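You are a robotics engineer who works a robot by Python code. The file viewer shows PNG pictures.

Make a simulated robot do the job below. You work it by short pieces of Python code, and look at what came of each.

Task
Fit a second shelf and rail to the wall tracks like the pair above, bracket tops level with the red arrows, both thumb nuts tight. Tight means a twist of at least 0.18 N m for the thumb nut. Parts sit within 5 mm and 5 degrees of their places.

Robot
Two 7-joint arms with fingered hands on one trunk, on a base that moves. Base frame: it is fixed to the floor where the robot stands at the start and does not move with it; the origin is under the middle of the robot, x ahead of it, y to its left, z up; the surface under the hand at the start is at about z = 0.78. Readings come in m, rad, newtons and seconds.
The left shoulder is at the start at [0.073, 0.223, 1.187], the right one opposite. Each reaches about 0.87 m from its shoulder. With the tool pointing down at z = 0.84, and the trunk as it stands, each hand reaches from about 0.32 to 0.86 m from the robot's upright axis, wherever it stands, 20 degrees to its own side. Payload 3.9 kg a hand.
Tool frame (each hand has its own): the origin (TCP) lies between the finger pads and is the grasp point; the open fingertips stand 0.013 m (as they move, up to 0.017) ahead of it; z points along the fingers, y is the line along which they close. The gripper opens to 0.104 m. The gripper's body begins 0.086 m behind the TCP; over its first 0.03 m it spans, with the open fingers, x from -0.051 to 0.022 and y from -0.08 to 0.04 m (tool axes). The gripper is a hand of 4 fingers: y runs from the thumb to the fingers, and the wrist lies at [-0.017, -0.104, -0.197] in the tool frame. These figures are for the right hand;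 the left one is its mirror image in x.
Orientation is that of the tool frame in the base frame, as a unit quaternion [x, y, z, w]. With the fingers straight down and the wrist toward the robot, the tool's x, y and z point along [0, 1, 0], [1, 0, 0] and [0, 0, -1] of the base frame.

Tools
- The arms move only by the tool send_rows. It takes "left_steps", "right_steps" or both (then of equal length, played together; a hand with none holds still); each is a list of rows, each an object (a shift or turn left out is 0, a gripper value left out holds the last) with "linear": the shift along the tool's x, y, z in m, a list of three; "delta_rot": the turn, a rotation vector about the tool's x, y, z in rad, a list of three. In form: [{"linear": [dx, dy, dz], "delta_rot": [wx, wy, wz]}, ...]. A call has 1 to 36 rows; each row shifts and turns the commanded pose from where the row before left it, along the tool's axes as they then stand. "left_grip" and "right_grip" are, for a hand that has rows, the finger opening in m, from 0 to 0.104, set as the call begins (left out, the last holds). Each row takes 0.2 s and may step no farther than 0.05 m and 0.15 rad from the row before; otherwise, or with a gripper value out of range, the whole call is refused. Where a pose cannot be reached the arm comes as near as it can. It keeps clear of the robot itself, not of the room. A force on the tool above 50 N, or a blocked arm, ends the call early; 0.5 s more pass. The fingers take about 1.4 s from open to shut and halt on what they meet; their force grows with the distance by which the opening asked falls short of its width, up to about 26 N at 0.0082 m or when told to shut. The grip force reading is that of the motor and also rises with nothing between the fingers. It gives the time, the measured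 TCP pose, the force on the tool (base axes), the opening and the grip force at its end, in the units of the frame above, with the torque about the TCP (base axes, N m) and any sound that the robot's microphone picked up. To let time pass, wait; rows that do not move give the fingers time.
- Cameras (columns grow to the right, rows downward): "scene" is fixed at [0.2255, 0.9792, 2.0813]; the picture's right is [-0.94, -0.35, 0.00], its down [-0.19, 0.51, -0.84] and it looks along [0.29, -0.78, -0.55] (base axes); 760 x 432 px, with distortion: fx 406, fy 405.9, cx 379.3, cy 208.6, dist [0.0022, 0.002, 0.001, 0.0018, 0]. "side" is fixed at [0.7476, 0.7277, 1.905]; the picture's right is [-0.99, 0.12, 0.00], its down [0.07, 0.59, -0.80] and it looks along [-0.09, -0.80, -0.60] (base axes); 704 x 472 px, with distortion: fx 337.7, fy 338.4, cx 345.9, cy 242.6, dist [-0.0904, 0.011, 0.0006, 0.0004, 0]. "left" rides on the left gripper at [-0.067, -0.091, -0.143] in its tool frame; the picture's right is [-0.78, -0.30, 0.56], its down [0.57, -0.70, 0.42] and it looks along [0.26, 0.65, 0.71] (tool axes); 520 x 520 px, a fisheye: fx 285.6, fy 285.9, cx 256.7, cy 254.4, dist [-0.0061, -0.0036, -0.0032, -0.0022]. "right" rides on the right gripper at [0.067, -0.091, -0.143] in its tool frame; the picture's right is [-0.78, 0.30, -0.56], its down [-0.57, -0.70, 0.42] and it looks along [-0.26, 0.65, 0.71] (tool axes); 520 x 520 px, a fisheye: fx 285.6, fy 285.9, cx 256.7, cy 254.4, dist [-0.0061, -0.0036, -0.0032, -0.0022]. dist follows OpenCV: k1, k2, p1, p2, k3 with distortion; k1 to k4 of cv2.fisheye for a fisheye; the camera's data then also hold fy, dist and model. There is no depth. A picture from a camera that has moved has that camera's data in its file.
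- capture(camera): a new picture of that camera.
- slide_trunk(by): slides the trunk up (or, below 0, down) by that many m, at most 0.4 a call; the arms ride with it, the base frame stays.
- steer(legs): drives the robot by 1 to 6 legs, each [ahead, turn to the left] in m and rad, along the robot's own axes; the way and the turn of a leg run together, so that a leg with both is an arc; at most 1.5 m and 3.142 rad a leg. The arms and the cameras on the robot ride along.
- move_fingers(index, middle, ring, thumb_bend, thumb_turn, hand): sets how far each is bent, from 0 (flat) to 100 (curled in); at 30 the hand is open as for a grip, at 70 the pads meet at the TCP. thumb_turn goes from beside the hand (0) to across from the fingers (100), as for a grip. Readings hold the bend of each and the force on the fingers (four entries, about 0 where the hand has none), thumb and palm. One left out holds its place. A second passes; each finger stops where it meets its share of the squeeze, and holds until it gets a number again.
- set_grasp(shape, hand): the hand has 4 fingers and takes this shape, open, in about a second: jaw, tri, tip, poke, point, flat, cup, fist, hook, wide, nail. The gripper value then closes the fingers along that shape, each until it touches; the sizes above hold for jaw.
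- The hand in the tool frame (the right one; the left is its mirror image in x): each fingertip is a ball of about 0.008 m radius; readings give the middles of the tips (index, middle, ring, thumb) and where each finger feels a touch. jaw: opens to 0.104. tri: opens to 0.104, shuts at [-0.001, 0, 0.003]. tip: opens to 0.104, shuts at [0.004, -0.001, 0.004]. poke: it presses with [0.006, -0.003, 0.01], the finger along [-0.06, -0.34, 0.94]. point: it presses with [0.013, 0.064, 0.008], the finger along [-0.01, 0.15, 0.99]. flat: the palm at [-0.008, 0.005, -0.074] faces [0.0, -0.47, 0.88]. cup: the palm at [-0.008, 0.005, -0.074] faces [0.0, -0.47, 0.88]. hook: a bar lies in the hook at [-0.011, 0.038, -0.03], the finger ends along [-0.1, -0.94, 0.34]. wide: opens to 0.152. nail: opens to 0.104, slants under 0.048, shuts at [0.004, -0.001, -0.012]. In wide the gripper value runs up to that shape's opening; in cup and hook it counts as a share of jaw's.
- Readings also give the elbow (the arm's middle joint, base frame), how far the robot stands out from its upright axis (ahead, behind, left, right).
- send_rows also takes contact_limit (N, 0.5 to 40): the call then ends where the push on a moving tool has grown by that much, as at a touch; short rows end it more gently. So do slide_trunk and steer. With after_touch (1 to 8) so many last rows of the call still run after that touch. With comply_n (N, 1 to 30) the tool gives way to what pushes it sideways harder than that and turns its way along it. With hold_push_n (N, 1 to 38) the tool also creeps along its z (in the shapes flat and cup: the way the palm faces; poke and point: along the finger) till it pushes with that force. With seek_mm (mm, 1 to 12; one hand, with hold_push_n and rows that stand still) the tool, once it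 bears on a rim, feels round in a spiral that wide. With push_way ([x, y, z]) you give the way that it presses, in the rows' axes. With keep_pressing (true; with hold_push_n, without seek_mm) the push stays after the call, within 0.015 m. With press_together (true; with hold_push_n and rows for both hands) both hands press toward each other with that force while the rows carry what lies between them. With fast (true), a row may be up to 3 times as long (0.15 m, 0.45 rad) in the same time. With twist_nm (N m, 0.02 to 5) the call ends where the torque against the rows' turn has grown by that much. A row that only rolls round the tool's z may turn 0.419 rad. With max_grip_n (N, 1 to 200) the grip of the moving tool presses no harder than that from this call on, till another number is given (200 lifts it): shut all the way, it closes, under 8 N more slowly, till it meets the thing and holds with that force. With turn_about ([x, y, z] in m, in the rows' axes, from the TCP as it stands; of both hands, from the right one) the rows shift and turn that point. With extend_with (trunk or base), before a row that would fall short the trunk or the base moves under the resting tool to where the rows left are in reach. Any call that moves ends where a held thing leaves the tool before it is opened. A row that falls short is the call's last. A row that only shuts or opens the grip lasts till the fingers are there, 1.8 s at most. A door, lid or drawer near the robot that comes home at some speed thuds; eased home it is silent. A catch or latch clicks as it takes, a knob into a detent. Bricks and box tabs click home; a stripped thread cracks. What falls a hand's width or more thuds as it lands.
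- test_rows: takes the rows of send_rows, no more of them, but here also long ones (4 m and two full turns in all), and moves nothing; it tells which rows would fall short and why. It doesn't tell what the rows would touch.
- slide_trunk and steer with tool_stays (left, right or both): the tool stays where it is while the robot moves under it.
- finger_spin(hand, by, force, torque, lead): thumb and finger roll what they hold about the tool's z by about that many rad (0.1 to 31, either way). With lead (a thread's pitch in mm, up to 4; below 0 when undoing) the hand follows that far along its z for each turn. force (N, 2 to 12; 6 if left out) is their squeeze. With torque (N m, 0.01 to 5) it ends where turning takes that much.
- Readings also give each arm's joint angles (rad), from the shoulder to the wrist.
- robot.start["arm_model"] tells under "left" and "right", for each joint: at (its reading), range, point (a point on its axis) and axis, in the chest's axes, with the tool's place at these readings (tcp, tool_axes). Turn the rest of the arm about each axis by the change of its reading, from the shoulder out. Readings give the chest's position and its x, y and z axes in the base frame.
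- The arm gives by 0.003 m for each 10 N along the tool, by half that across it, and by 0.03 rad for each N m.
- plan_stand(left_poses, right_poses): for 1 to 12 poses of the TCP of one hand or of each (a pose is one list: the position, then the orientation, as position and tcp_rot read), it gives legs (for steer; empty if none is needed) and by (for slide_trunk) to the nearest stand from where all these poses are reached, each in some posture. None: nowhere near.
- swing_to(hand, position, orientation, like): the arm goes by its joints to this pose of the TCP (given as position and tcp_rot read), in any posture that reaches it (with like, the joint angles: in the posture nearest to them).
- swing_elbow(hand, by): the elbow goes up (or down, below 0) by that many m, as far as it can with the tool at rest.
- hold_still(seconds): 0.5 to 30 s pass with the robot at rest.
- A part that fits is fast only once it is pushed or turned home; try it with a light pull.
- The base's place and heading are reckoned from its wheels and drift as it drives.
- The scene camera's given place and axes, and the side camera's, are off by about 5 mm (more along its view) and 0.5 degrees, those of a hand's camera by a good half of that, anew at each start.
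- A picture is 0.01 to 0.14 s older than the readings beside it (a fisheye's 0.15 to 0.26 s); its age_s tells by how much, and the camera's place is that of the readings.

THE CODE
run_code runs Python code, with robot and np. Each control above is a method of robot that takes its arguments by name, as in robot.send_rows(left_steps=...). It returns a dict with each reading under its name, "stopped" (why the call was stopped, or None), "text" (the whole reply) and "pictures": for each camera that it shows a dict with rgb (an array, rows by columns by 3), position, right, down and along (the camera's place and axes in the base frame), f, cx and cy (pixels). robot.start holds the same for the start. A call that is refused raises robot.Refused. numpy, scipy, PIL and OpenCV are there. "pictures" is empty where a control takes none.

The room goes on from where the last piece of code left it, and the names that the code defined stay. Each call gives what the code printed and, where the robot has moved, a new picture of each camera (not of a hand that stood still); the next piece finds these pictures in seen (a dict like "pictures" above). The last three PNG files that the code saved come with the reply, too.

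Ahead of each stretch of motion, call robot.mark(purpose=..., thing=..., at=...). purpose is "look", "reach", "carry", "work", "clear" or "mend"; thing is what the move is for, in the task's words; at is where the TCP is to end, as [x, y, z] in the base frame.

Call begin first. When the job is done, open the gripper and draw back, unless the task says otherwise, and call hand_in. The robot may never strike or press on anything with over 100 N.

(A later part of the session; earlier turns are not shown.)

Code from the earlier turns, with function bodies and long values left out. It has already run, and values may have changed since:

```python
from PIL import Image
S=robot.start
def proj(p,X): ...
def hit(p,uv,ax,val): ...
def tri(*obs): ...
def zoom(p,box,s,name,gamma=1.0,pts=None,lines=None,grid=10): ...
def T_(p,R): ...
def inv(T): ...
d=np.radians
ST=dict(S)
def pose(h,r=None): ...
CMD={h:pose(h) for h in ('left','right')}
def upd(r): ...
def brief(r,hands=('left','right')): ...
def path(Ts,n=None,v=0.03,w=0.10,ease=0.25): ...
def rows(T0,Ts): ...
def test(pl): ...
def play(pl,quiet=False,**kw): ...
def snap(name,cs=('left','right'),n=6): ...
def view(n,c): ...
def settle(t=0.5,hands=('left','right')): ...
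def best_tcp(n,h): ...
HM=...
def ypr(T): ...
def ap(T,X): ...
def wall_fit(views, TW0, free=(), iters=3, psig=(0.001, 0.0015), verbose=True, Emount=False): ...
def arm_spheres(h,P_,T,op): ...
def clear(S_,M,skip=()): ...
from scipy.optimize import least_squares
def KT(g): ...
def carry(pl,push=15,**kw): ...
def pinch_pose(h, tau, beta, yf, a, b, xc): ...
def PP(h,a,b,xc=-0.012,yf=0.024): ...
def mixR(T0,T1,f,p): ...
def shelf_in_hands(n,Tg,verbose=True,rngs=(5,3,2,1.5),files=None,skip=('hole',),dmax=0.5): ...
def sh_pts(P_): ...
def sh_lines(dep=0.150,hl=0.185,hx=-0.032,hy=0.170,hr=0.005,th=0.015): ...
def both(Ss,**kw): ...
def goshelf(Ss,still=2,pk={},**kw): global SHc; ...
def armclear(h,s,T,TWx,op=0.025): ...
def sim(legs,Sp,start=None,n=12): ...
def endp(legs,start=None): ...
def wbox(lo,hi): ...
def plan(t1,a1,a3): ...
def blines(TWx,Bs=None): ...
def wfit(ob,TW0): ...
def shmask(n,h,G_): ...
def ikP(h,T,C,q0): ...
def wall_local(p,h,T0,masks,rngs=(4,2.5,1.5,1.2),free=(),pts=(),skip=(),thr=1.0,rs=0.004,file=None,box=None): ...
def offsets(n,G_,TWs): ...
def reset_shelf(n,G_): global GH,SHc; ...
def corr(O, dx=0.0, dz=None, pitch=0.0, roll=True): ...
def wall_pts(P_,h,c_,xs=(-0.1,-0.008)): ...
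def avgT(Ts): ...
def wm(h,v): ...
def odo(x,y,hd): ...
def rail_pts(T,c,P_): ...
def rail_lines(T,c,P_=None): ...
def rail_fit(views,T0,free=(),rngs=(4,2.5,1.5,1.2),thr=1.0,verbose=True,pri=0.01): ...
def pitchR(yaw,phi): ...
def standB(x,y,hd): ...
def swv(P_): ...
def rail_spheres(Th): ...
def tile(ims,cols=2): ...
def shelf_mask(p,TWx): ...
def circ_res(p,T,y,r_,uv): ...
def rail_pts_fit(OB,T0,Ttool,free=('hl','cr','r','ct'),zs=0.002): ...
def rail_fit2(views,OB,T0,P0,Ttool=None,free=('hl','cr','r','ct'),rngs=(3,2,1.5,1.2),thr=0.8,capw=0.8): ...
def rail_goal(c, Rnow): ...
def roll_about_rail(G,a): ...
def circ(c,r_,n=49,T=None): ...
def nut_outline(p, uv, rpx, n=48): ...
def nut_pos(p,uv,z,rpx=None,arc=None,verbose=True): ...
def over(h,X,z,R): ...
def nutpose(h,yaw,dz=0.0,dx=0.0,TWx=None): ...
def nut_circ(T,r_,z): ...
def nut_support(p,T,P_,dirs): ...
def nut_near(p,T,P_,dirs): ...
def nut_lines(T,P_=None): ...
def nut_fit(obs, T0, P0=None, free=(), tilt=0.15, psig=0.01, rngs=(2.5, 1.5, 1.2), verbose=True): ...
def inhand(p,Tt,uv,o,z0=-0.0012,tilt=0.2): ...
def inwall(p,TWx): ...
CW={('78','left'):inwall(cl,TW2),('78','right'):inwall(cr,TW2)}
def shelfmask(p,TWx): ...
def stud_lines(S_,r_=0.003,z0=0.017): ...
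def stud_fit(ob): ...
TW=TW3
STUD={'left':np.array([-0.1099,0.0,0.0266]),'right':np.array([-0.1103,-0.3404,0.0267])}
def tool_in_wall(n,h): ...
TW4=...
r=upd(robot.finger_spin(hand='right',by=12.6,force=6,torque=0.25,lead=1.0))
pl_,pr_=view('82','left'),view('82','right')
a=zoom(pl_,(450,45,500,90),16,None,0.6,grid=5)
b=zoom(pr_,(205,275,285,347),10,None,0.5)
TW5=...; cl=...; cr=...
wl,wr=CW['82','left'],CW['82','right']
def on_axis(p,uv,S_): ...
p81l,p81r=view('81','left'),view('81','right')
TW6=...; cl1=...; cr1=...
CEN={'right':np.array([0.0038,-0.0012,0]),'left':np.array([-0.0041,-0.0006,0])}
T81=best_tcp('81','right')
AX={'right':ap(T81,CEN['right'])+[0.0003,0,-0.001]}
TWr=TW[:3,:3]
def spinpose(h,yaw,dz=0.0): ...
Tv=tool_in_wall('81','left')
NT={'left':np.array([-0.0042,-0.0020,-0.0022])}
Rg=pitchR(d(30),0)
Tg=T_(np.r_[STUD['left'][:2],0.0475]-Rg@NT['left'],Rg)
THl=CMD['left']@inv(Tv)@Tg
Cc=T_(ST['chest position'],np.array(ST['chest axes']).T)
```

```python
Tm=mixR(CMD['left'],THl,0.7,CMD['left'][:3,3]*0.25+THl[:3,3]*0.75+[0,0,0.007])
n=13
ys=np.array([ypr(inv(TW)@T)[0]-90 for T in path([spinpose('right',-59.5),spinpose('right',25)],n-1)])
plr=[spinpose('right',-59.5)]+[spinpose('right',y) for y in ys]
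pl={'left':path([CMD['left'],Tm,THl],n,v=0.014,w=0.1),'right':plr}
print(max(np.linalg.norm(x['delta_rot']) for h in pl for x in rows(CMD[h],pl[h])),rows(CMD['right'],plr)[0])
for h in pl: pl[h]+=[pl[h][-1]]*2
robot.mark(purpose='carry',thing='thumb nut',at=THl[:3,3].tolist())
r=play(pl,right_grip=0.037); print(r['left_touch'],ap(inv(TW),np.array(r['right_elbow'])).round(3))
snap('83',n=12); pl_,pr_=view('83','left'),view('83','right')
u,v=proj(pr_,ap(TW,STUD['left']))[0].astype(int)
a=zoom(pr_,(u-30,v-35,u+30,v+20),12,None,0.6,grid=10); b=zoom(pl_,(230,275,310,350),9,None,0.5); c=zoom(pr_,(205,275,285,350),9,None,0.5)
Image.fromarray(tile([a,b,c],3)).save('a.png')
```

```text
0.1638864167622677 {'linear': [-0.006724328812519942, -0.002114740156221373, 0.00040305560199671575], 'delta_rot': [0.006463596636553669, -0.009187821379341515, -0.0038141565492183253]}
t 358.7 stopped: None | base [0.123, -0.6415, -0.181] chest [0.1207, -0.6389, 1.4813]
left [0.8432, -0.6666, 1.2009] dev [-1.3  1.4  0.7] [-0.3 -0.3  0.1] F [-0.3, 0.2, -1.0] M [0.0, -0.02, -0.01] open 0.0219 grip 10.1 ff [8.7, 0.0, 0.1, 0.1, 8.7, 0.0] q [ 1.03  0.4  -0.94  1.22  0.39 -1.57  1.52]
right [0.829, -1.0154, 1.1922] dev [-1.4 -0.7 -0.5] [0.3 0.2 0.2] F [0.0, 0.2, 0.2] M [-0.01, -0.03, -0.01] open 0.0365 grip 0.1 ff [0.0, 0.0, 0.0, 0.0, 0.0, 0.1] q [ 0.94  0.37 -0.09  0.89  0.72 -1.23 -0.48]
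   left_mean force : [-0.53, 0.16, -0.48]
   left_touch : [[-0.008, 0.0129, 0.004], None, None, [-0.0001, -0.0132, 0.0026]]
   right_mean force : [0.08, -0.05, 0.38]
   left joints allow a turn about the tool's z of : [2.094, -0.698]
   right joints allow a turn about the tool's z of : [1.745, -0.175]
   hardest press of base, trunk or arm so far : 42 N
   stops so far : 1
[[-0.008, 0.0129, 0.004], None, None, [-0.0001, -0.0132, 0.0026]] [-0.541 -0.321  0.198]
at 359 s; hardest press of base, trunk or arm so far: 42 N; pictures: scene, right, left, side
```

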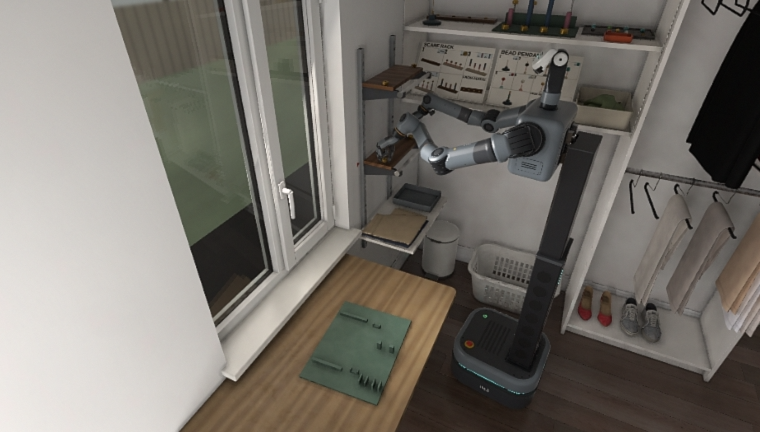

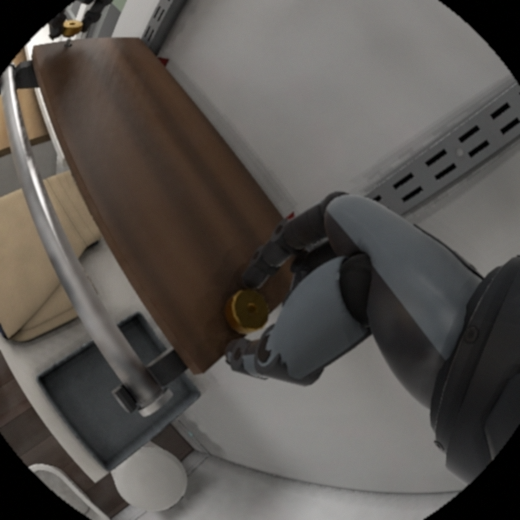

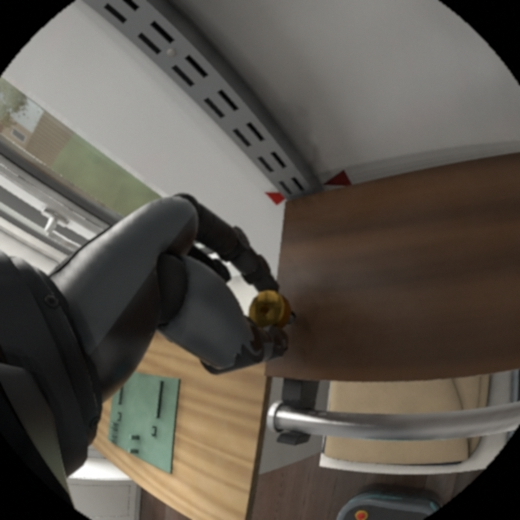

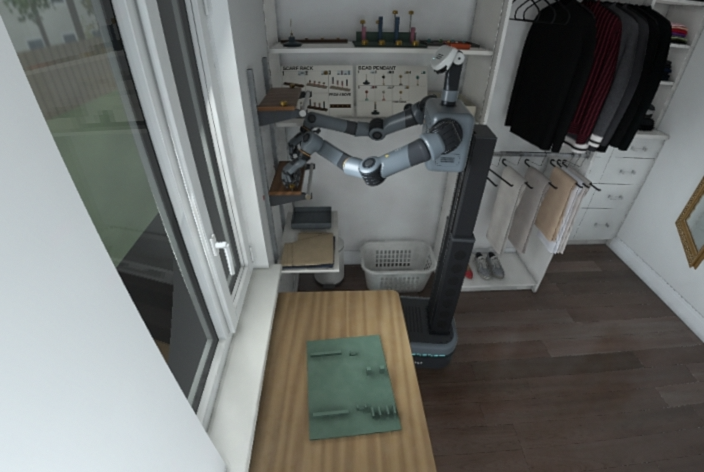

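```python
TW7,_,(cl,cr),det=wall_fit([(pl_,[HM['left'],shelfmask(pl_,TW)]),(pr_,[HM['right'],shelfmask(pr_,TW),np.array([[30,0],[125,0],[125,45],[30,60]])])],TW4,iters=3)
CW['83','left']=inwall(cl,TW7); CW['83','right']=inwall(cr,TW7); wl,wr=CW['83','left'],CW['83','right']
L=stud_lines(STUD['left'],0.0037,0.0185)
a=zoom(wr,(50,12,92,54),16,None,0.6,grid=5); b=zoom(wl,(243,280,303,340),11.2,None,0.5,grid=5); c=zoom(wr,(218,282,278,342),11.2,None,0.5,grid=5)
a2=zoom(wr,(50,12,92,54),16,None,0.6,grid=5,lines=L); b2=zoom(wl,(243,280,303,340),11.2,None,0.5,grid=5,lines=L)
Image.fromarray(tile([a,b,c,a2,b2],3)).save('b.png')
```

```text
wall [ 0.9543 -0.6783  1.1554] -2.72 {}
  L10 R0 rms 0.07 [-0.2  0.5  0.   0.1  0.2 -0.4]
  L2 R7 rms 0.08 [ 0.5 -0.1  0.2  0.8 -0.4  2.1]
at 359 s; hardest press of base, trunk or arm so far: 42 N; pictures: none, as the robot has not moved
```

```python
Image.fromarray(tile([a,b,a2,b2],2)).save('a.png'); Image.fromarray(c).save('b.png')
```

```text
at 359 s; hardest press of base, trunk or arm so far: 42 N; pictures: a.png, b.png
```

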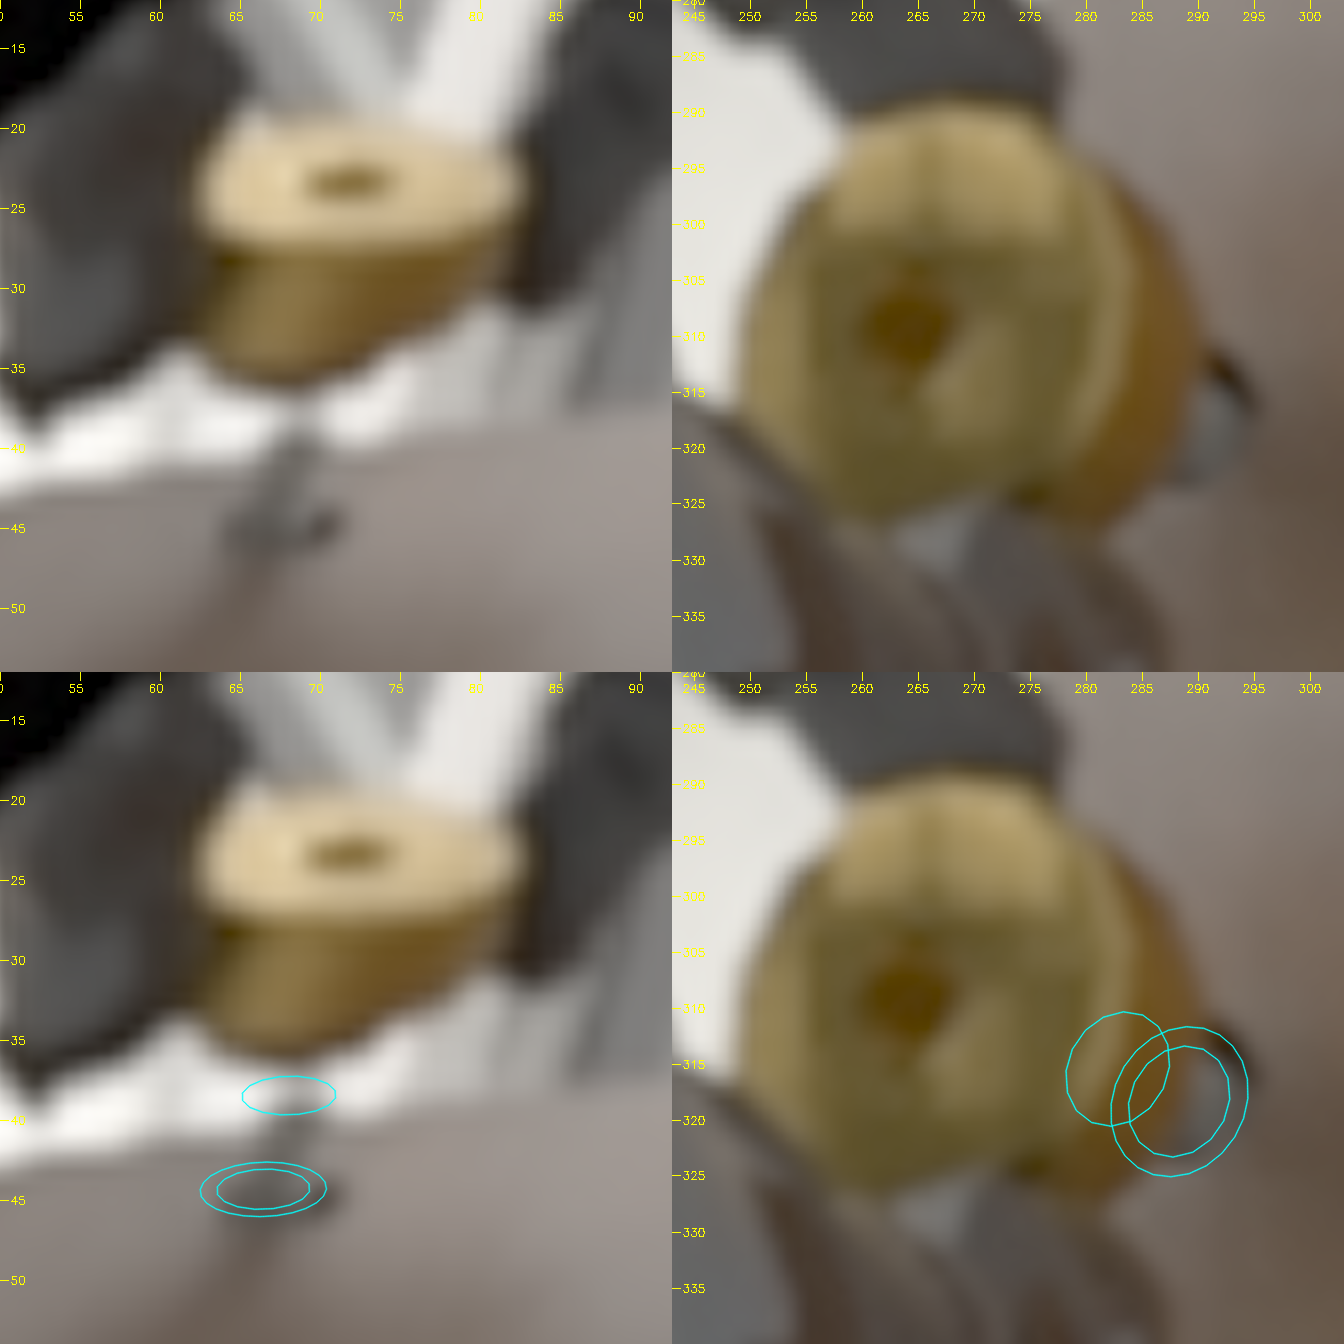

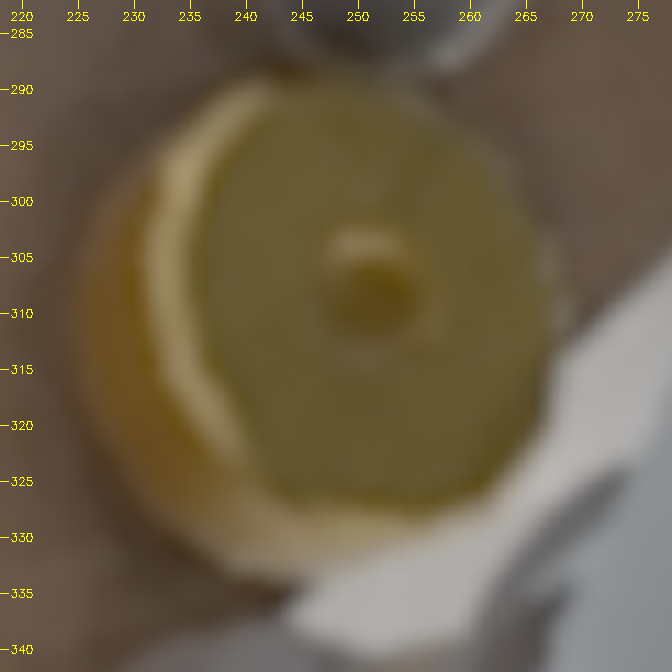

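```python
f0=proj(wl,np.r_[STUD['left'][:2],0.0185])[0]; print(f0)
Xs,e=tri((wl,f0+[1.3,-0.5]),(wr,(67.3,44.8))); print('foot',(Xs*1e3).round(1),e)
X,e=tri((wl,(264.2,308.6)),(wr,(71.9,23.4))); print('nut top',(X*1e3).round(1),e)
Tn,_=nut_fit([dict(p=wl,hole=np.array((264.2,308.6)),sil=[(170,390)],near=[(-15,40)]),dict(p=wr,hole=np.array((71.9,23.4)),sil=[(250,300)],near=[(60,120)])],T_(X,np.eye(3)),tilt=0.1,psig=0.005)
print('fit top',(Tn[:3,3]*1e3).round(1),'up axis',np.degrees(Tn[:2,2]).round(1),'hub',(ap(Tn,np.array([0,0,-0.016]))*1e3).round(1))
Tv=tool_in_wall('83','left'); print('in hand',(ap(inv(Tv),Tn[:3,3])*1e3).round(1),'tool z',np.degrees(-Tv[:2,2]).round(1))
L=nut_lines(Tn)+[circ([0,0,-0.016],0.007,25,Tn)]+stud_lines(np.r_[Xs[:2],0.0267],0.0037,Xs[2])
a2=zoom(wr,(50,12,92,54),16,None,0.6,grid=5,lines=L); b2=zoom(wl,(243,280,303,340),11.2,None,0.5,grid=5,lines=L)
Image.fromarray(tile([a2,b2],2)).save('a.png')
print('right nut',on_axis(wr,(251.2,308.3),STUD['right']),(ap(inv(tool_in_wall('83','right')),hit(wr,(251.2,308.3),2,0.038))*1e3).round(1))
```

```text
[288.1993 318.2879]
foot [-109.1   -0.8   18. ] [[0.1, -0.4], [-0.2, 0.0]]
nut top [-110.1    2.8   45.9] [[0.2, -0.5], [-0.3, 0.0]]
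 med 0.71 {'r': 13.55, 'h': 10.3, 'c': 0.9} sd [0.19 0.25 0.36 0.62 1.27]
fit top [-111.6    1.8   47.2] up axis [-2.  0.] hub [-111.     1.8   31.2]
in hand [-4.  -2.1 -0.2] tool z [-0.2 -0.1]
right nut (np.float64(37.7), array([-0., -0.])) [ 5.1 -2.2 -2.4]
at 359 s; hardest press of base, trunk or arm so far: 42 N; pictures: a.png
```

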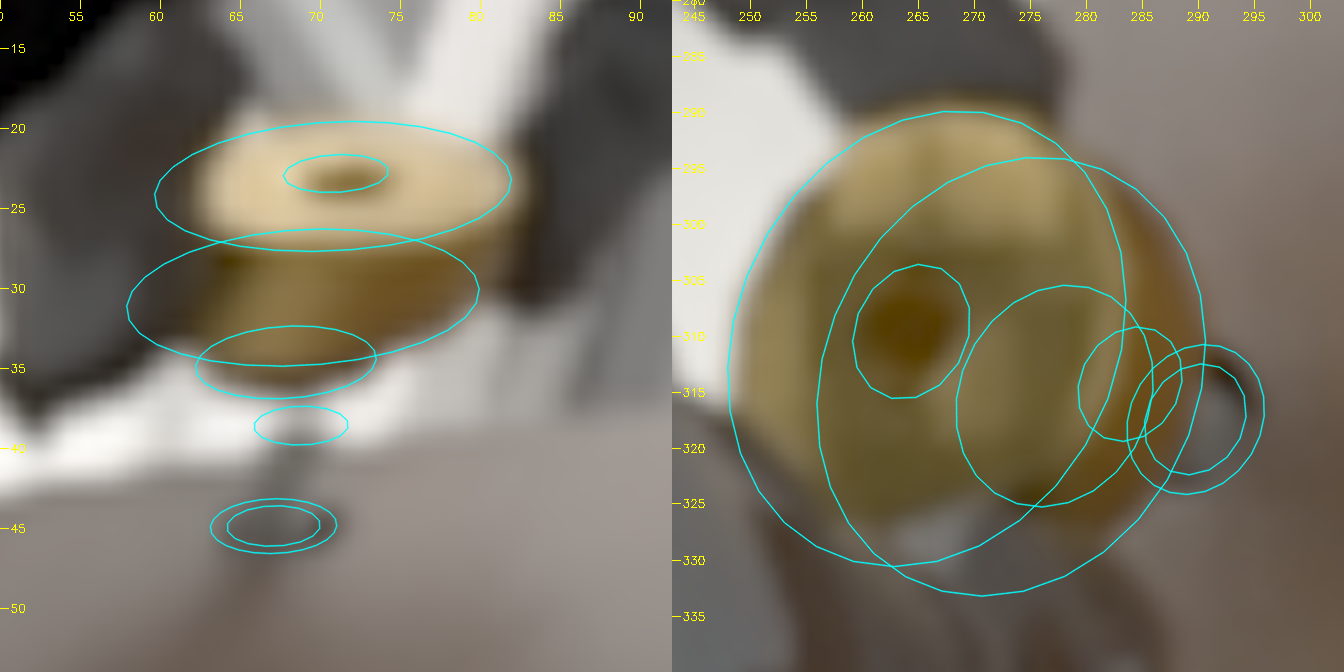

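```python
P0=best_tcp('83','left')
Ta=wm('left',[0.0016,-0.0031,-0.0003]); Tb=wm('left',[0.0016,-0.0031,-0.0105])
robot.mark(purpose='carry',thing='thumb nut',at=Tb[:3,3].tolist())
pl={'left':[Ta]+path([Ta,Tb],8,ease=0)}
r=play(pl,contact_limit=1.5); print(r.get('left_touch')); settle(0.5,('left',))
snap('84',n=12); pl_,pr_=view('84','left'),view('84','right')
print('went',((inv(TW)@best_tcp('84','left'))[:3,3]-(inv(TW)@P0)[:3,3])*1e3)
a=zoom(pr_,(50,12,92,54),16,None,0.6,grid=5); b=zoom(pl_,(243,280,303,340),11.2,None,0.5,grid=5)
Image.fromarray(tile([a,b])).save('a.png')
```

```text
t 360.4 stopped: stopped in row 6 (left hand): the force on the tool changed by as much as was asked; the commanded pose now lies on the row's line, as far along as the tool got | base [0.123, -0.6415, -0.181] chest [0.1208, -0.6388, 1.4813]
left [0.8462, -0.6713, 1.197] dev [ 0.3 -0.2  7.3] [-0.3 -0.3  0.1] F [0.1, -0.4, -0.5] M [-0.03, -0.02, 0.01] open 0.0222 grip 9.8 ff [8.9, 0.1, 0.0, 0.0, 8.9, 0.0] q [ 1.04  0.38 -0.95  1.19  0.39 -1.56  1.52]
   left_touch : [[-0.0077, 0.0132, 0.0046], None, None, [0.0001, -0.0139, 0.0035]]
   left joints allow a turn about the tool's z of : [2.094, -0.698]
   hardest press of base, trunk or arm so far : 42 N
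   stops so far : 1
   stopped in row 6 (left hand) : the force on the tool changed by as much as was asked; the commanded pose now lies on the row's line, as far along as the tool got
[[-0.0077, 0.0132, 0.0046], None, None, [0.0001, -0.0139, 0.0035]]
settled t 360.9 {'left': ([-0.17, -0.2, 0.12], [0.02, 0.04, -0.01], 0.0222, [8.9, 0.0, 0.0, 0.1, 9.0, 0.0])}
went [ 2.3815 -3.9373 -4.4838]
at 361 s; hardest press of base, trunk or arm so far: 42 N; pictures: scene, left, side, a.png
```

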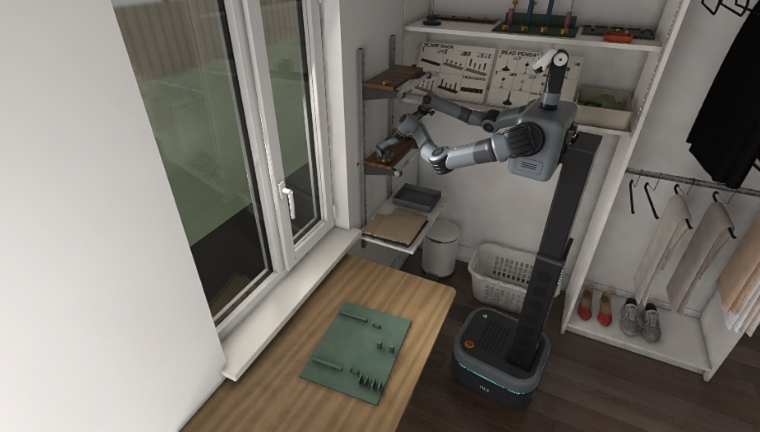

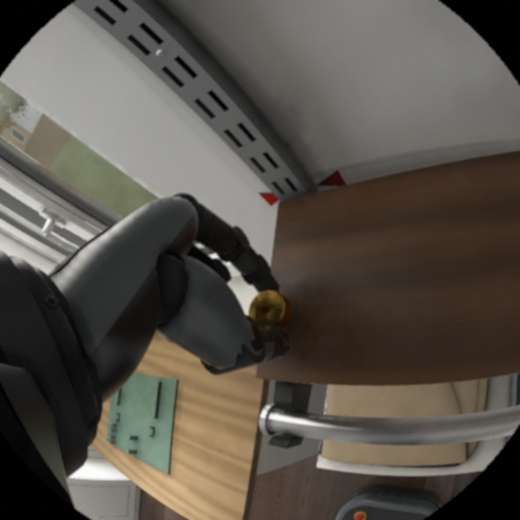

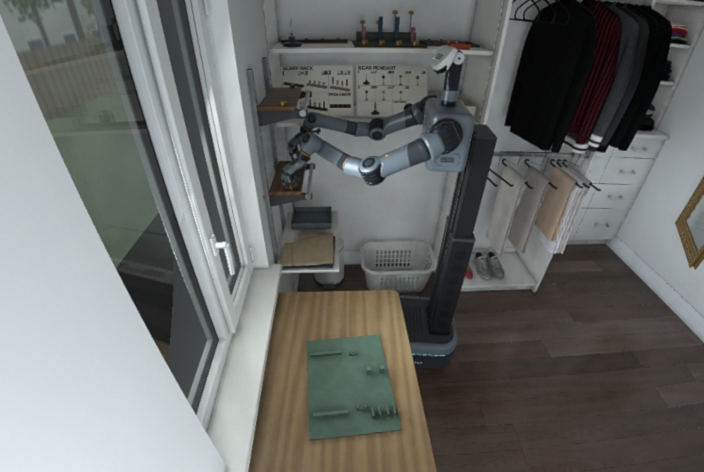

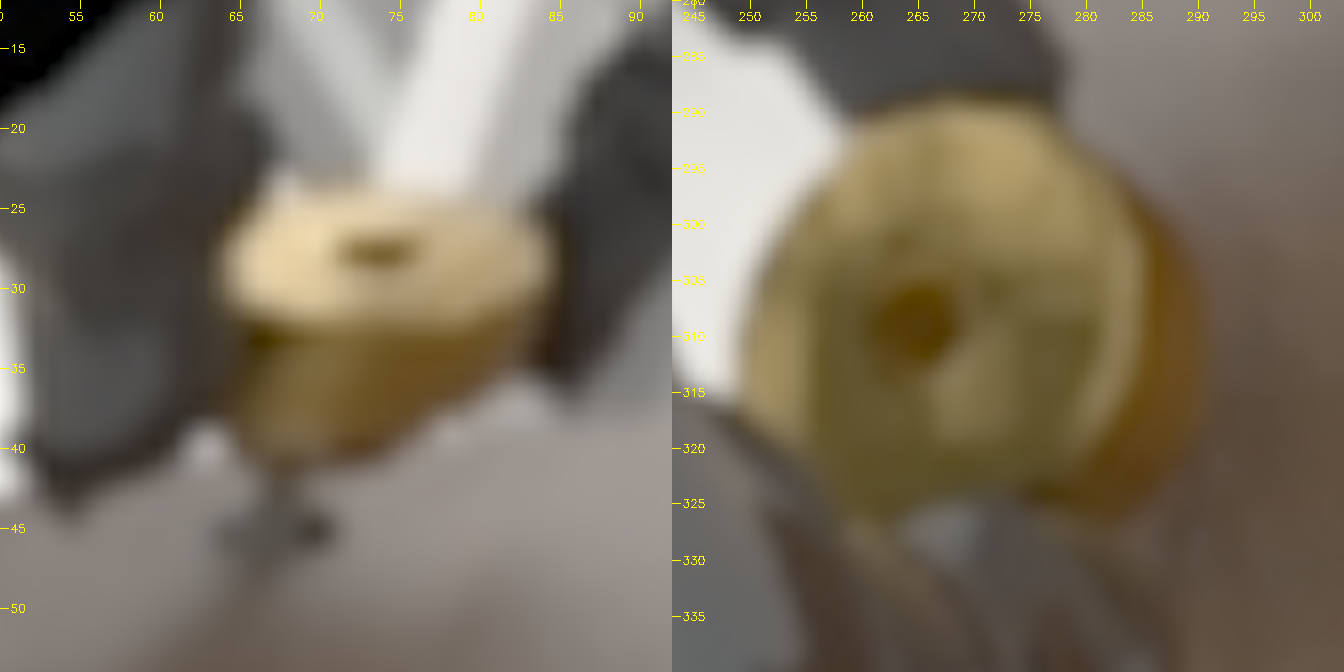

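```python
TW8,_,(cl,cr),det=wall_fit([(pl_,[HM['left'],shelfmask(pl_,TW)]),(pr_,[HM['right'],shelfmask(pr_,TW),np.array([[30,0],[125,0],[125,45],[30,60]])])],TW7,iters=3)
CW['84','left']=inwall(cl,TW8); CW['84','right']=inwall(cr,TW8); wl,wr=CW['84','left'],CW['84','right']
X,e=tri((wl,(265.0,308.7)),(wr,(73.6,27.8))); print('nut top',(X*1e3).round(1),e)
print('foot pred',proj(wr,Xs)[0],'(seen 67.1,45.1)')
print('tool',(tool_in_wall('83','left')[:3,3]*1e3).round(1),(tool_in_wall('84','left')[:3,3]*1e3).round(1))
Tn=T_(X,np.eye(3)); L=nut_lines(Tn)+[circ([0,0,-0.016],0.007,25,Tn)]+stud_lines(np.r_[Xs[:2],0.0267],0.0037,Xs[2])
a2=zoom(wr,(50,12,92,54),16,None,0.6,grid=5,lines=L); b2=zoom(wl,(243,280,303,340),11.2,None,0.5,grid=5,lines=L)
Image.fromarray(tile([a2,b2],2)).save('a.png')
```

```text
wall [ 0.9542 -0.6779  1.1549] -2.69 {}
  L10 R0 rms 0.08 [ 0.   0.1 -1.2  0.2 -0.6  0.4]
  L2 R7 rms 0.11 [-0.3 -0.4  0.8  1.2 -1.   2.6]
nut top [-107.7   -2.2   42. ] [[0.2, -0.7], [-0.4, 0.0]]
foot pred [66.7937 45.1095] (seen 67.1,45.1)
tool [-111.8    6.3   47. ] [-109.3    2.1   43. ]
at 361 s; hardest press of base, trunk or arm so far: 42 N; pictures: a.png
```

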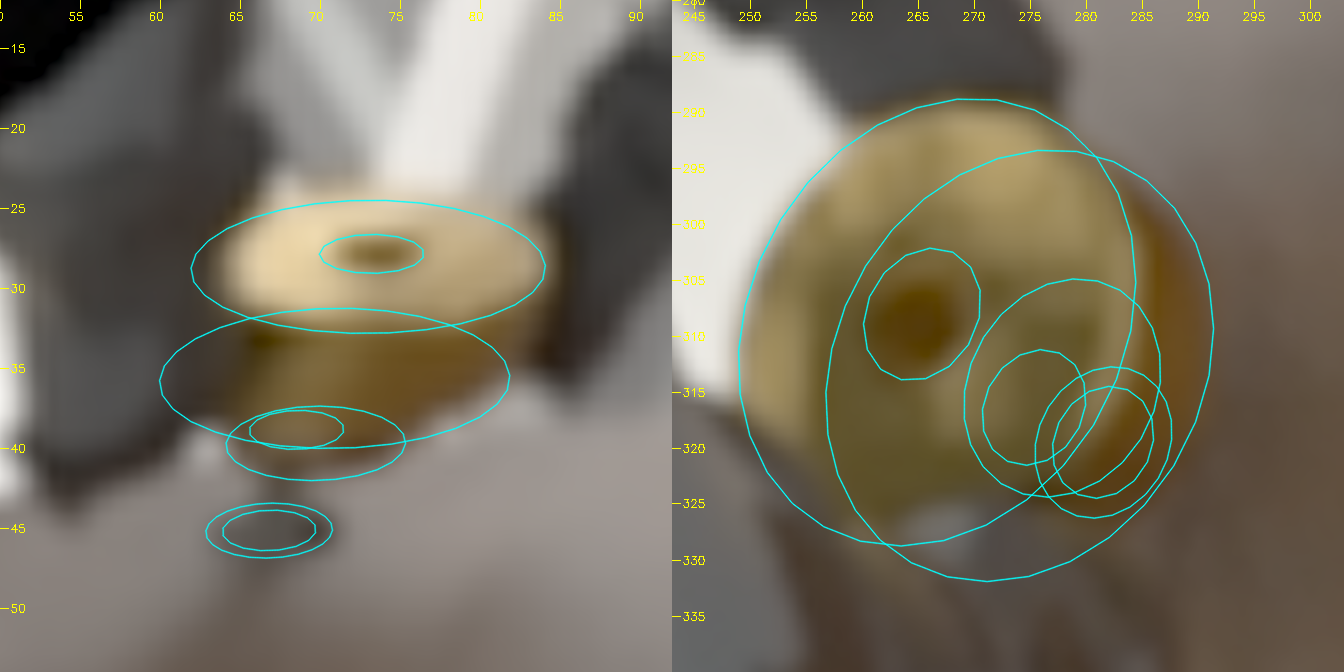

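```python
P0=best_tcp('84','left'); CMD['left']=P0.copy()
Ta=wm('left',[-0.0013,0.0013,0.0003]); Tb=wm('left',[-0.0013,0.0013,-0.0055])
robot.mark(purpose='carry',thing='thumb nut',at=Tb[:3,3].tolist())
pl={'left':[Ta]+path([Ta,Tb],6,ease=0)}
r=play(pl,contact_limit=2.0); print(r.get('left_touch')); settle(0.5,('left',))
snap('85',n=12); pl_,pr_=view('85','left'),view('85','right')
print('went',((inv(TW)@best_tcp('85','left'))[:3,3]-(inv(TW)@P0)[:3,3])*1e3)
TW9,_,(cl,cr),det=wall_fit([(pl_,[HM['left'],shelfmask(pl_,TW)]),(pr_,[HM['right'],shelfmask(pr_,TW),np.array([[30,0],[125,0],[125,45],[30,60]])])],TW7,iters=3)
CW['85','left']=inwall(cl,TW9); CW['85','right']=inwall(cr,TW9); wl,wr=CW['85','left'],CW['85','right']
print('tool',(tool_in_wall('85','left')[:3,3]*1e3).round(1))
a=zoom(pr_,(50,12,92,54),16,None,0.6,grid=5); b=zoom(pl_,(243,280,303,340),11.2,None,0.5,grid=5)
Image.fromarray(tile([a,b])).save('a.png')
```

```text
t 362.7 stopped: stopped in row 6 (left hand): the force on the tool changed by as much as was asked; the commanded pose now lies on the row's line, as far along as the tool got | base [0.123, -0.6415, -0.181] chest [0.1229, -0.6381, 1.481]
left [0.8432, -0.6678, 1.1932] dev [-0.5  1.5  1.4] [-0.1  0.  -0.1] F [2.4, 0.8, -1.7] M [0.02, -0.03, 0.04] open 0.0224 grip 10.3 ff [9.2, 0.0, 0.0, 0.0, 7.5, 0.1] q [ 1.03  0.38 -0.95  1.2   0.39 -1.56  1.52]
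   left_touch : [[-0.0084, 0.0131, 0.0039], None, None, [0.0001, -0.0129, 0.002]]
   left joints allow a turn about the tool's z of : [2.094, -0.698]
   hardest press of base, trunk or arm so far : 42 N
   stops so far : 1
   stopped in row 6 (left hand) : the force on the tool changed by as much as was asked; the commanded pose now lies on the row's line, as far along as the tool got
[[-0.0084, 0.0131, 0.0039], None, None, [0.0001, -0.0129, 0.002]]
settled t 363.2 {'left': ([1.28, 1.01, -2.02], [0.03, 0.01, 0.0], 0.0224, [9.5, 0.1, 0.1, 0.0, 7.6, 0.0])}
went [-1.8667  2.3278 -3.969 ]
wall [ 0.954  -0.678   1.1561] -2.76 {}
  L10 R0 rms 0.09 [-0.5 -0.6 -0.6  0.8  0.3 -0.7]
  L2 R7 rms 0.09 [-0.7  0.5  0.6  0.7 -1.4  1. ]
tool [-110.9    4.    38.5]
at 363 s; hardest press of base, trunk or arm so far: 42 N; pictures: scene, left, side, a.png
```

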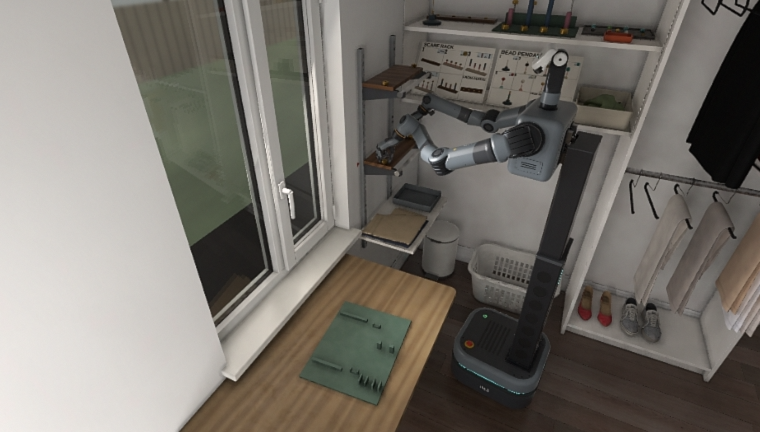

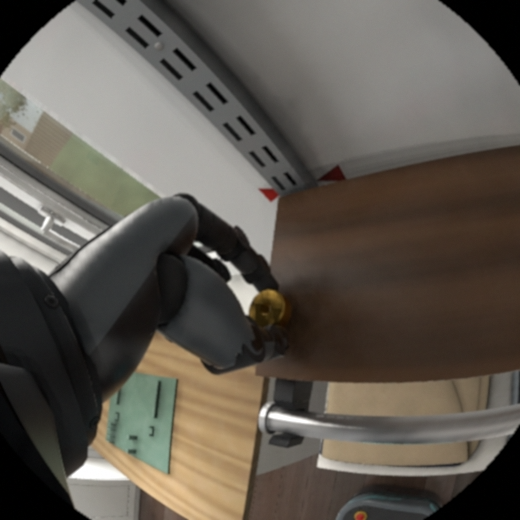

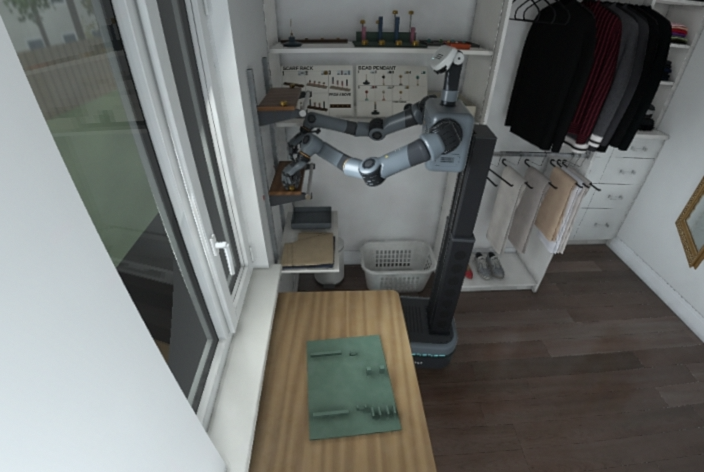

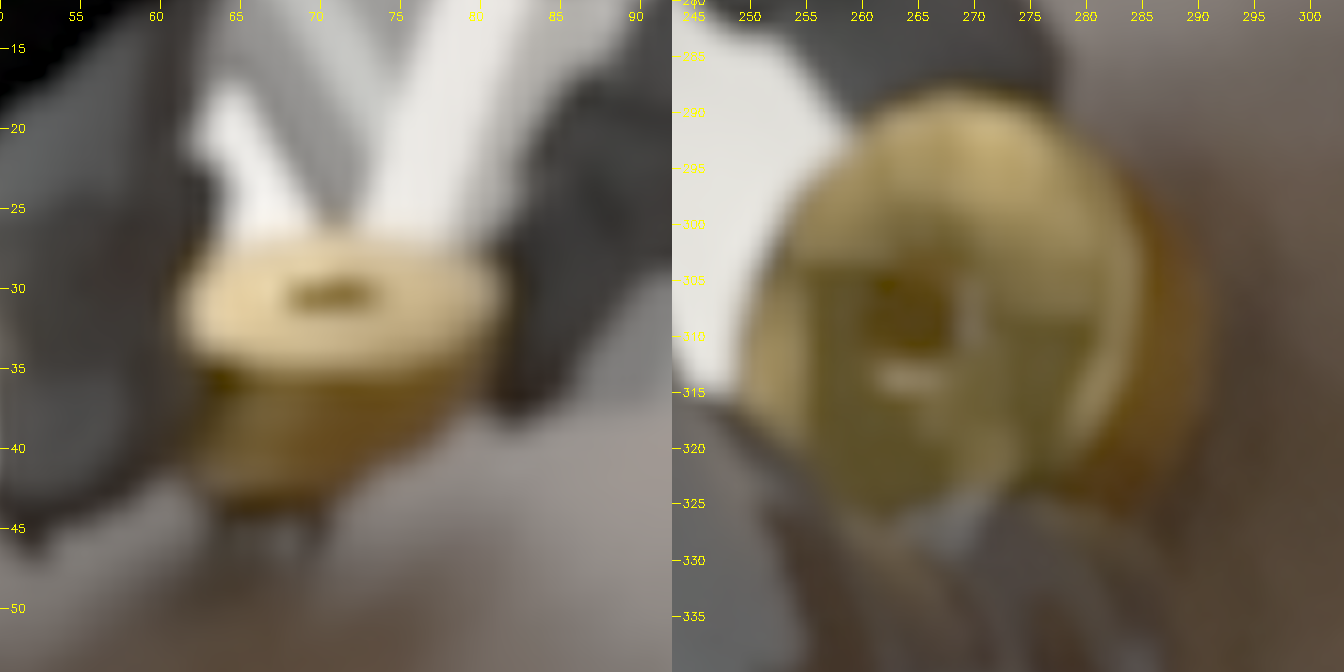

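```python
CMD['left']=best_tcp('85','left')
AX['left']=ap(CMD['left'],CEN['left'])+[0.0002,0.0002,-0.0005]
AX['right']=AX['right']+[-0.0004,0.0009,-0.0004]
YA={'left':30,'right':25}; YB={'left':-75,'right':-72}; PITCH=0.00125
DZ={'left':0.0,'right':0.0}; TURNED={'left':0.0,'right':8.55}
def yaw_of(h,T=None): return ypr(inv(TW)@(CMD[h] if T is None else T))[0]-90
def ramp(n,ease=0.25):
    t=(np.arange(n)+.5)/n; sp=np.minimum(1,np.minimum(t,1-t)/ease); return np.cumsum(sp)/sp.sum()
def stroke(hs,n=11,yb=None,**kw):
    yb=yb or YB; y0={h:yaw_of(h) for h in hs}; f=ramp(n)
    pl={h:[spinpose(h,y0[h]+(yb[h]-y0[h])*t,DZ[h]-PITCH*(y0[h]-yb[h])*t/360) for t in f] for h in hs}
    r=play(pl,quiet=True,**kw)
    for h in hs:
        dy=y0[h]-yaw_of(h,pose(h,r)); DZ[h]-=PITCH*dy/360; TURNED[h]+=d(dy)
        print(' ',h,'turned %.0f total %.2f turns'%(dy,TURNED[h]/2/np.pi),'F',r[h+'_wrist_force'],'Mz',r[h+'_ft_torque'][2],'ff',r[h+'_finger forces'][0],r[h+'_finger forces'][4],'open',r[h+'_opening'],'touch',[None if t is None else np.round(np.array(t)*1e3,1).tolist() for t in (r.get(h+'_touch') or [None]*4)[::3]],'el',ap(inv(TW),np.array(r[h+'_elbow'])).round(2))
    print('  t',r['clock'],r['stopped'],r.get('sound'),[k for k in r if 'sound' in k or 'heard' in k]); return r
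robot.mark(purpose='work',thing='thumb nut',at=spinpose('right',YB['right'])[:3,3].tolist())
r=play({'right':[spinpose('right',25)]},right_grip=0.0,max_grip_n=9); print(r.get('right_touch'))
r=stroke(['left','right'],n=12,twist_nm=0.1)
```

```text
t 364.6 stopped: None | base [0.123, -0.6415, -0.181] chest [0.1232, -0.6379, 1.481]
right [0.8293, -1.0156, 1.191] dev [-0.7 -1.8 -1.3] [0.3 0.2 0.2] F [0.1, 1.4, -0.4] M [0.04, 0.01, -0.03] open 0.0241 grip 9.0 ff [7.5, 0.0, 0.0, 0.0, 6.9, 0.0] q [ 0.93  0.37 -0.09  0.9   0.71 -1.23 -0.47]
   left_touch : [[-0.0082, 0.0122, 0.0039], None, None, [0.0007, -0.0131, 0.0029]]
   right_touch : [[0.0069, 0.0123, 0.0037], None, None, [0.001, -0.0133, 0.0019]]
   right joints allow a turn about the tool's z of : [1.745, -0.175]
   hardest press of base, trunk or arm so far : 42 N
   stops so far : 1
[[0.0069, 0.0123, 0.0037], None, None, [0.001, -0.0133, 0.0019]]
  left turned 105 total 0.29 turns F [-3.8, 2.8, -1.5] Mz 0.05 ff 7.2 10.2 open 0.0228 touch [[-7.7, 11.5, 4.0], [0.7, -14.2, 2.9]] el [-0.44  0.24  0.25]
  right turned 98 total 1.63 turns F [5.6, 1.6, 0.6] Mz 0.02 ff 8.9 7.3 open 0.0208 touch [[7.2, 12.9, 4.5], [2.5, -13.1, 2.7]] el [-0.51 -0.24  0.22]
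  t 367.4 None None []
at 367 s; hardest press of base, trunk or arm so far: 42 N; pictures: scene, right, left, side
```

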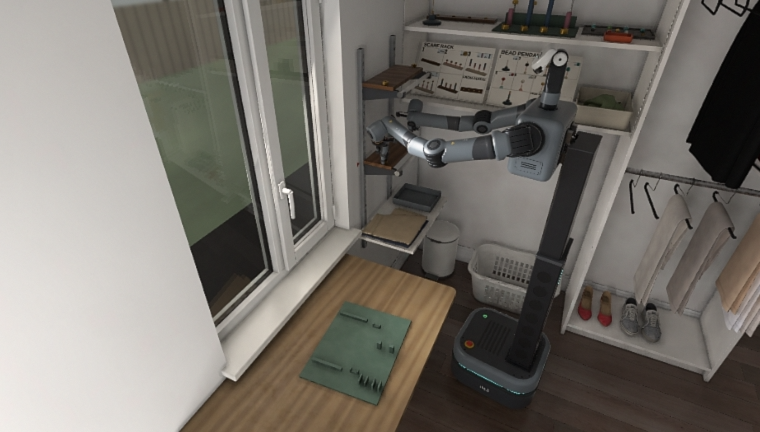

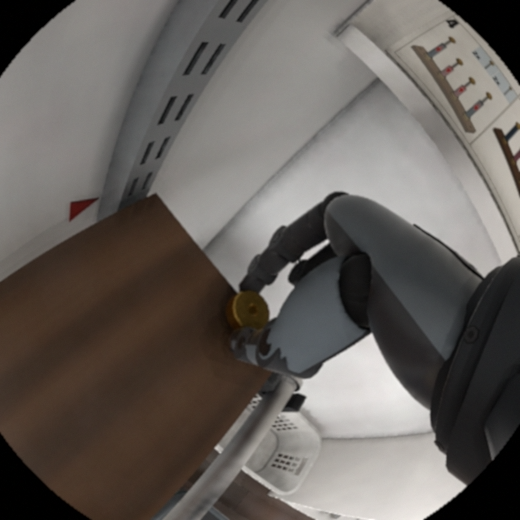

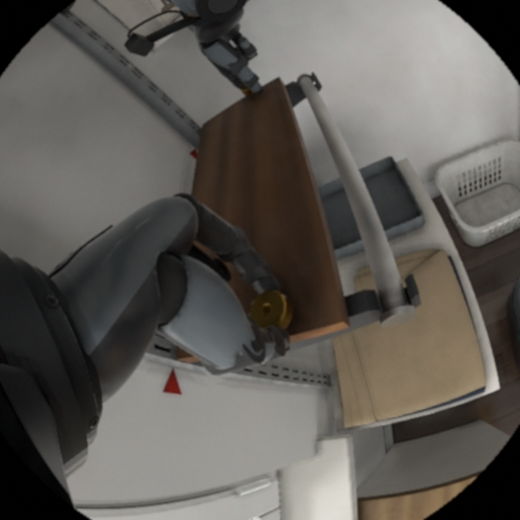

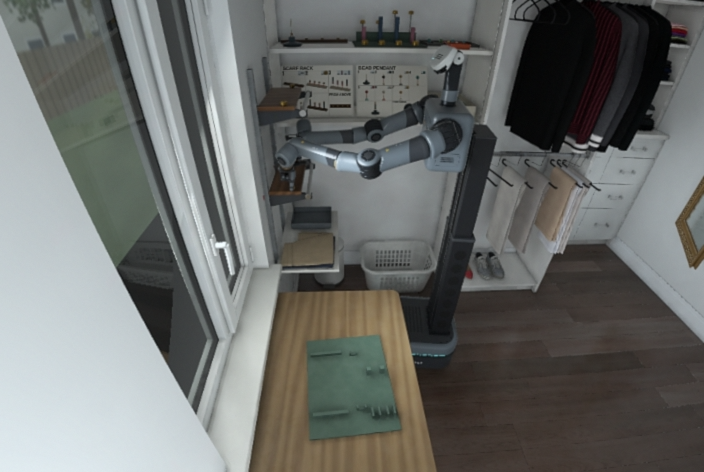

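```python
OFF={'left':np.array([[0,0,0],[-0.0011,0.0008,0]]),'right':np.array([[0,0.0004,0],[0.0016,0.0005,0]])}
def spinpose(h,yaw,dz=0.0):
    R=TWr@pitchR(d(yaw),0); t=(YA[h]-yaw)/(YA[h]-YB[h]); return T_(AX[h]+[0,0,dz]+OFF[h][0]*(1-t)+OFF[h][1]*t-R@CEN[h],R)
def back(hs,n=9,ya=None,op=0.035):
    ya=ya or YA; y0={h:yaw_of(h) for h in hs}; f=np.r_[0,ramp(n)]
    pl={h:[spinpose(h,y0[h]+(ya[h]-y0[h])*t,DZ[h]) for t in f] for h in hs}
    r=play(pl,quiet=True,**{h+'_grip':op for h in hs}); print('back t',r['clock'],r['stopped'],{h:(r[h+'_opening'],max(r[h+'_finger forces'])) for h in hs},ap(inv(TW),np.array(r['right_elbow'])).round(2)); return r
def stroke(hs,n=10,yb=None,lead=2,**kw):
    yb=yb or YB; y0={h:yaw_of(h) for h in hs}; f=np.r_[np.zeros(lead),ramp(n)]
    pl={h:[spinpose(h,y0[h]+(yb[h]-y0[h])*t,DZ[h]-PITCH*(y0[h]-yb[h])*t/360) for t in f] for h in hs}
    r=play(pl,quiet=True,**kw)
    for h in hs:
        dy=y0[h]-yaw_of(h,pose(h,r)); DZ[h]-=PITCH*dy/360; TURNED[h]+=d(dy)
        print(' ',h,'turned %.0f total %.2f turns'%(dy,TURNED[h]/2/np.pi),'F',r[h+'_wrist_force'],'Mz',r[h+'_ft_torque'][2],'ff',r[h+'_finger forces'][0],r[h+'_finger forces'][4],'open',r[h+'_opening'],'touch',[None if t is None else np.round(np.array(t)*1e3,1).tolist() for t in (r.get(h+'_touch') or [None]*4)[::3]],'el',ap(inv(TW),np.array(r[h+'_elbow'])).round(2))
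        if not r['stopped']: OFF[h][1][:2]+=np.clip(0.00015*np.array(r[h+'_wrist_force'][:2]),-0.0006,0.0006)
    print('  t',r['clock'],r['stopped'],{k:r[k] for k in r if k not in S and 'joints allow' not in k and 'touch' not in k and 'mean' not in k and 'so far' not in k}); return r
def cycle(hs,k,**kw):
    for i in range(k):
        r=back(hs)
        if r['stopped']: return r
        r=stroke(hs,twist_nm=0.1,max_grip_n=9,**{h+'_grip':0.0 for h in hs},**kw)
        if r['stopped'] or any(np.linalg.norm(r[h+'_wrist_force'])>9 or min(r[h+'_finger forces'][0],r[h+'_finger forces'][4])<2 for h in hs): return r
    return r
robot.mark(purpose='work',thing='thumb nut',at=spinpose('right',YB['right'])[:3,3].tolist())
r=cycle(['left','right'],3)
```

```text
back t 369.9 None {'left': (0.0356, 0.0), 'right': (0.035, 0.1)} [-0.54 -0.33  0.2 ]
  left turned 105 total 0.58 turns F [-2.0, 2.4, -0.2] Mz 0.03 ff 6.6 8.9 open 0.0236 touch [[-7.4, 12.6, 4.1], [-0.2, -13.9, 3.2]] el [-0.44  0.25  0.26]
  right turned 98 total 1.90 turns F [3.1, 1.3, -0.5] Mz 0.06 ff 8.9 8.5 open 0.0216 touch [[7.7, 13.3, 4.2], [0.5, -13.1, 3.3]] el [-0.51 -0.24  0.23]
  t 373.5 None {}
back t 377.5 None {'left': (0.0346, 0.1), 'right': (0.0344, 0.0)} [-0.54 -0.33  0.2 ]
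  left turned 105 total 0.87 turns F [0.5, 2.5, -0.1] Mz 0.0 ff 5.1 6.6 open 0.0248 touch [[-5.8, 13.5, 4.1], [-1.6, -13.9, 2.5]] el [-0.45  0.25  0.26]
  right turned 97 total 2.17 turns F [3.0, 1.3, 0.1] Mz 0.01 ff 8.7 8.2 open 0.0212 touch [[8.3, 11.5, 3.1], [1.2, -13.8, 2.2]] el [-0.51 -0.24  0.23]
  t 381.2 None {}
back t 384.7 None {'left': (0.0361, 0.1), 'right': (0.0335, 0.0)} [-0.54 -0.33  0.2 ]
  left turned 105 total 1.17 turns F [0.1, 1.3, -0.8] Mz 0.03 ff 6.5 7.8 open 0.024 touch [[-6.1, 13.1, 3.6], [1.1, -13.9, 3.0]] el [-0.44  0.25  0.26]
  right turned 97 total 2.44 turns F [1.8, -1.7, -0.8] Mz 0.03 ff 9.4 7.8 open 0.0206 touch [[7.6, 12.5, 4.1], [-0.5, -14.2, 2.9]] el [-0.51 -0.24  0.22]
  t 388.4 None {}
at 388 s; hardest press of base, trunk or arm so far: 42 N; pictures: scene, side
```

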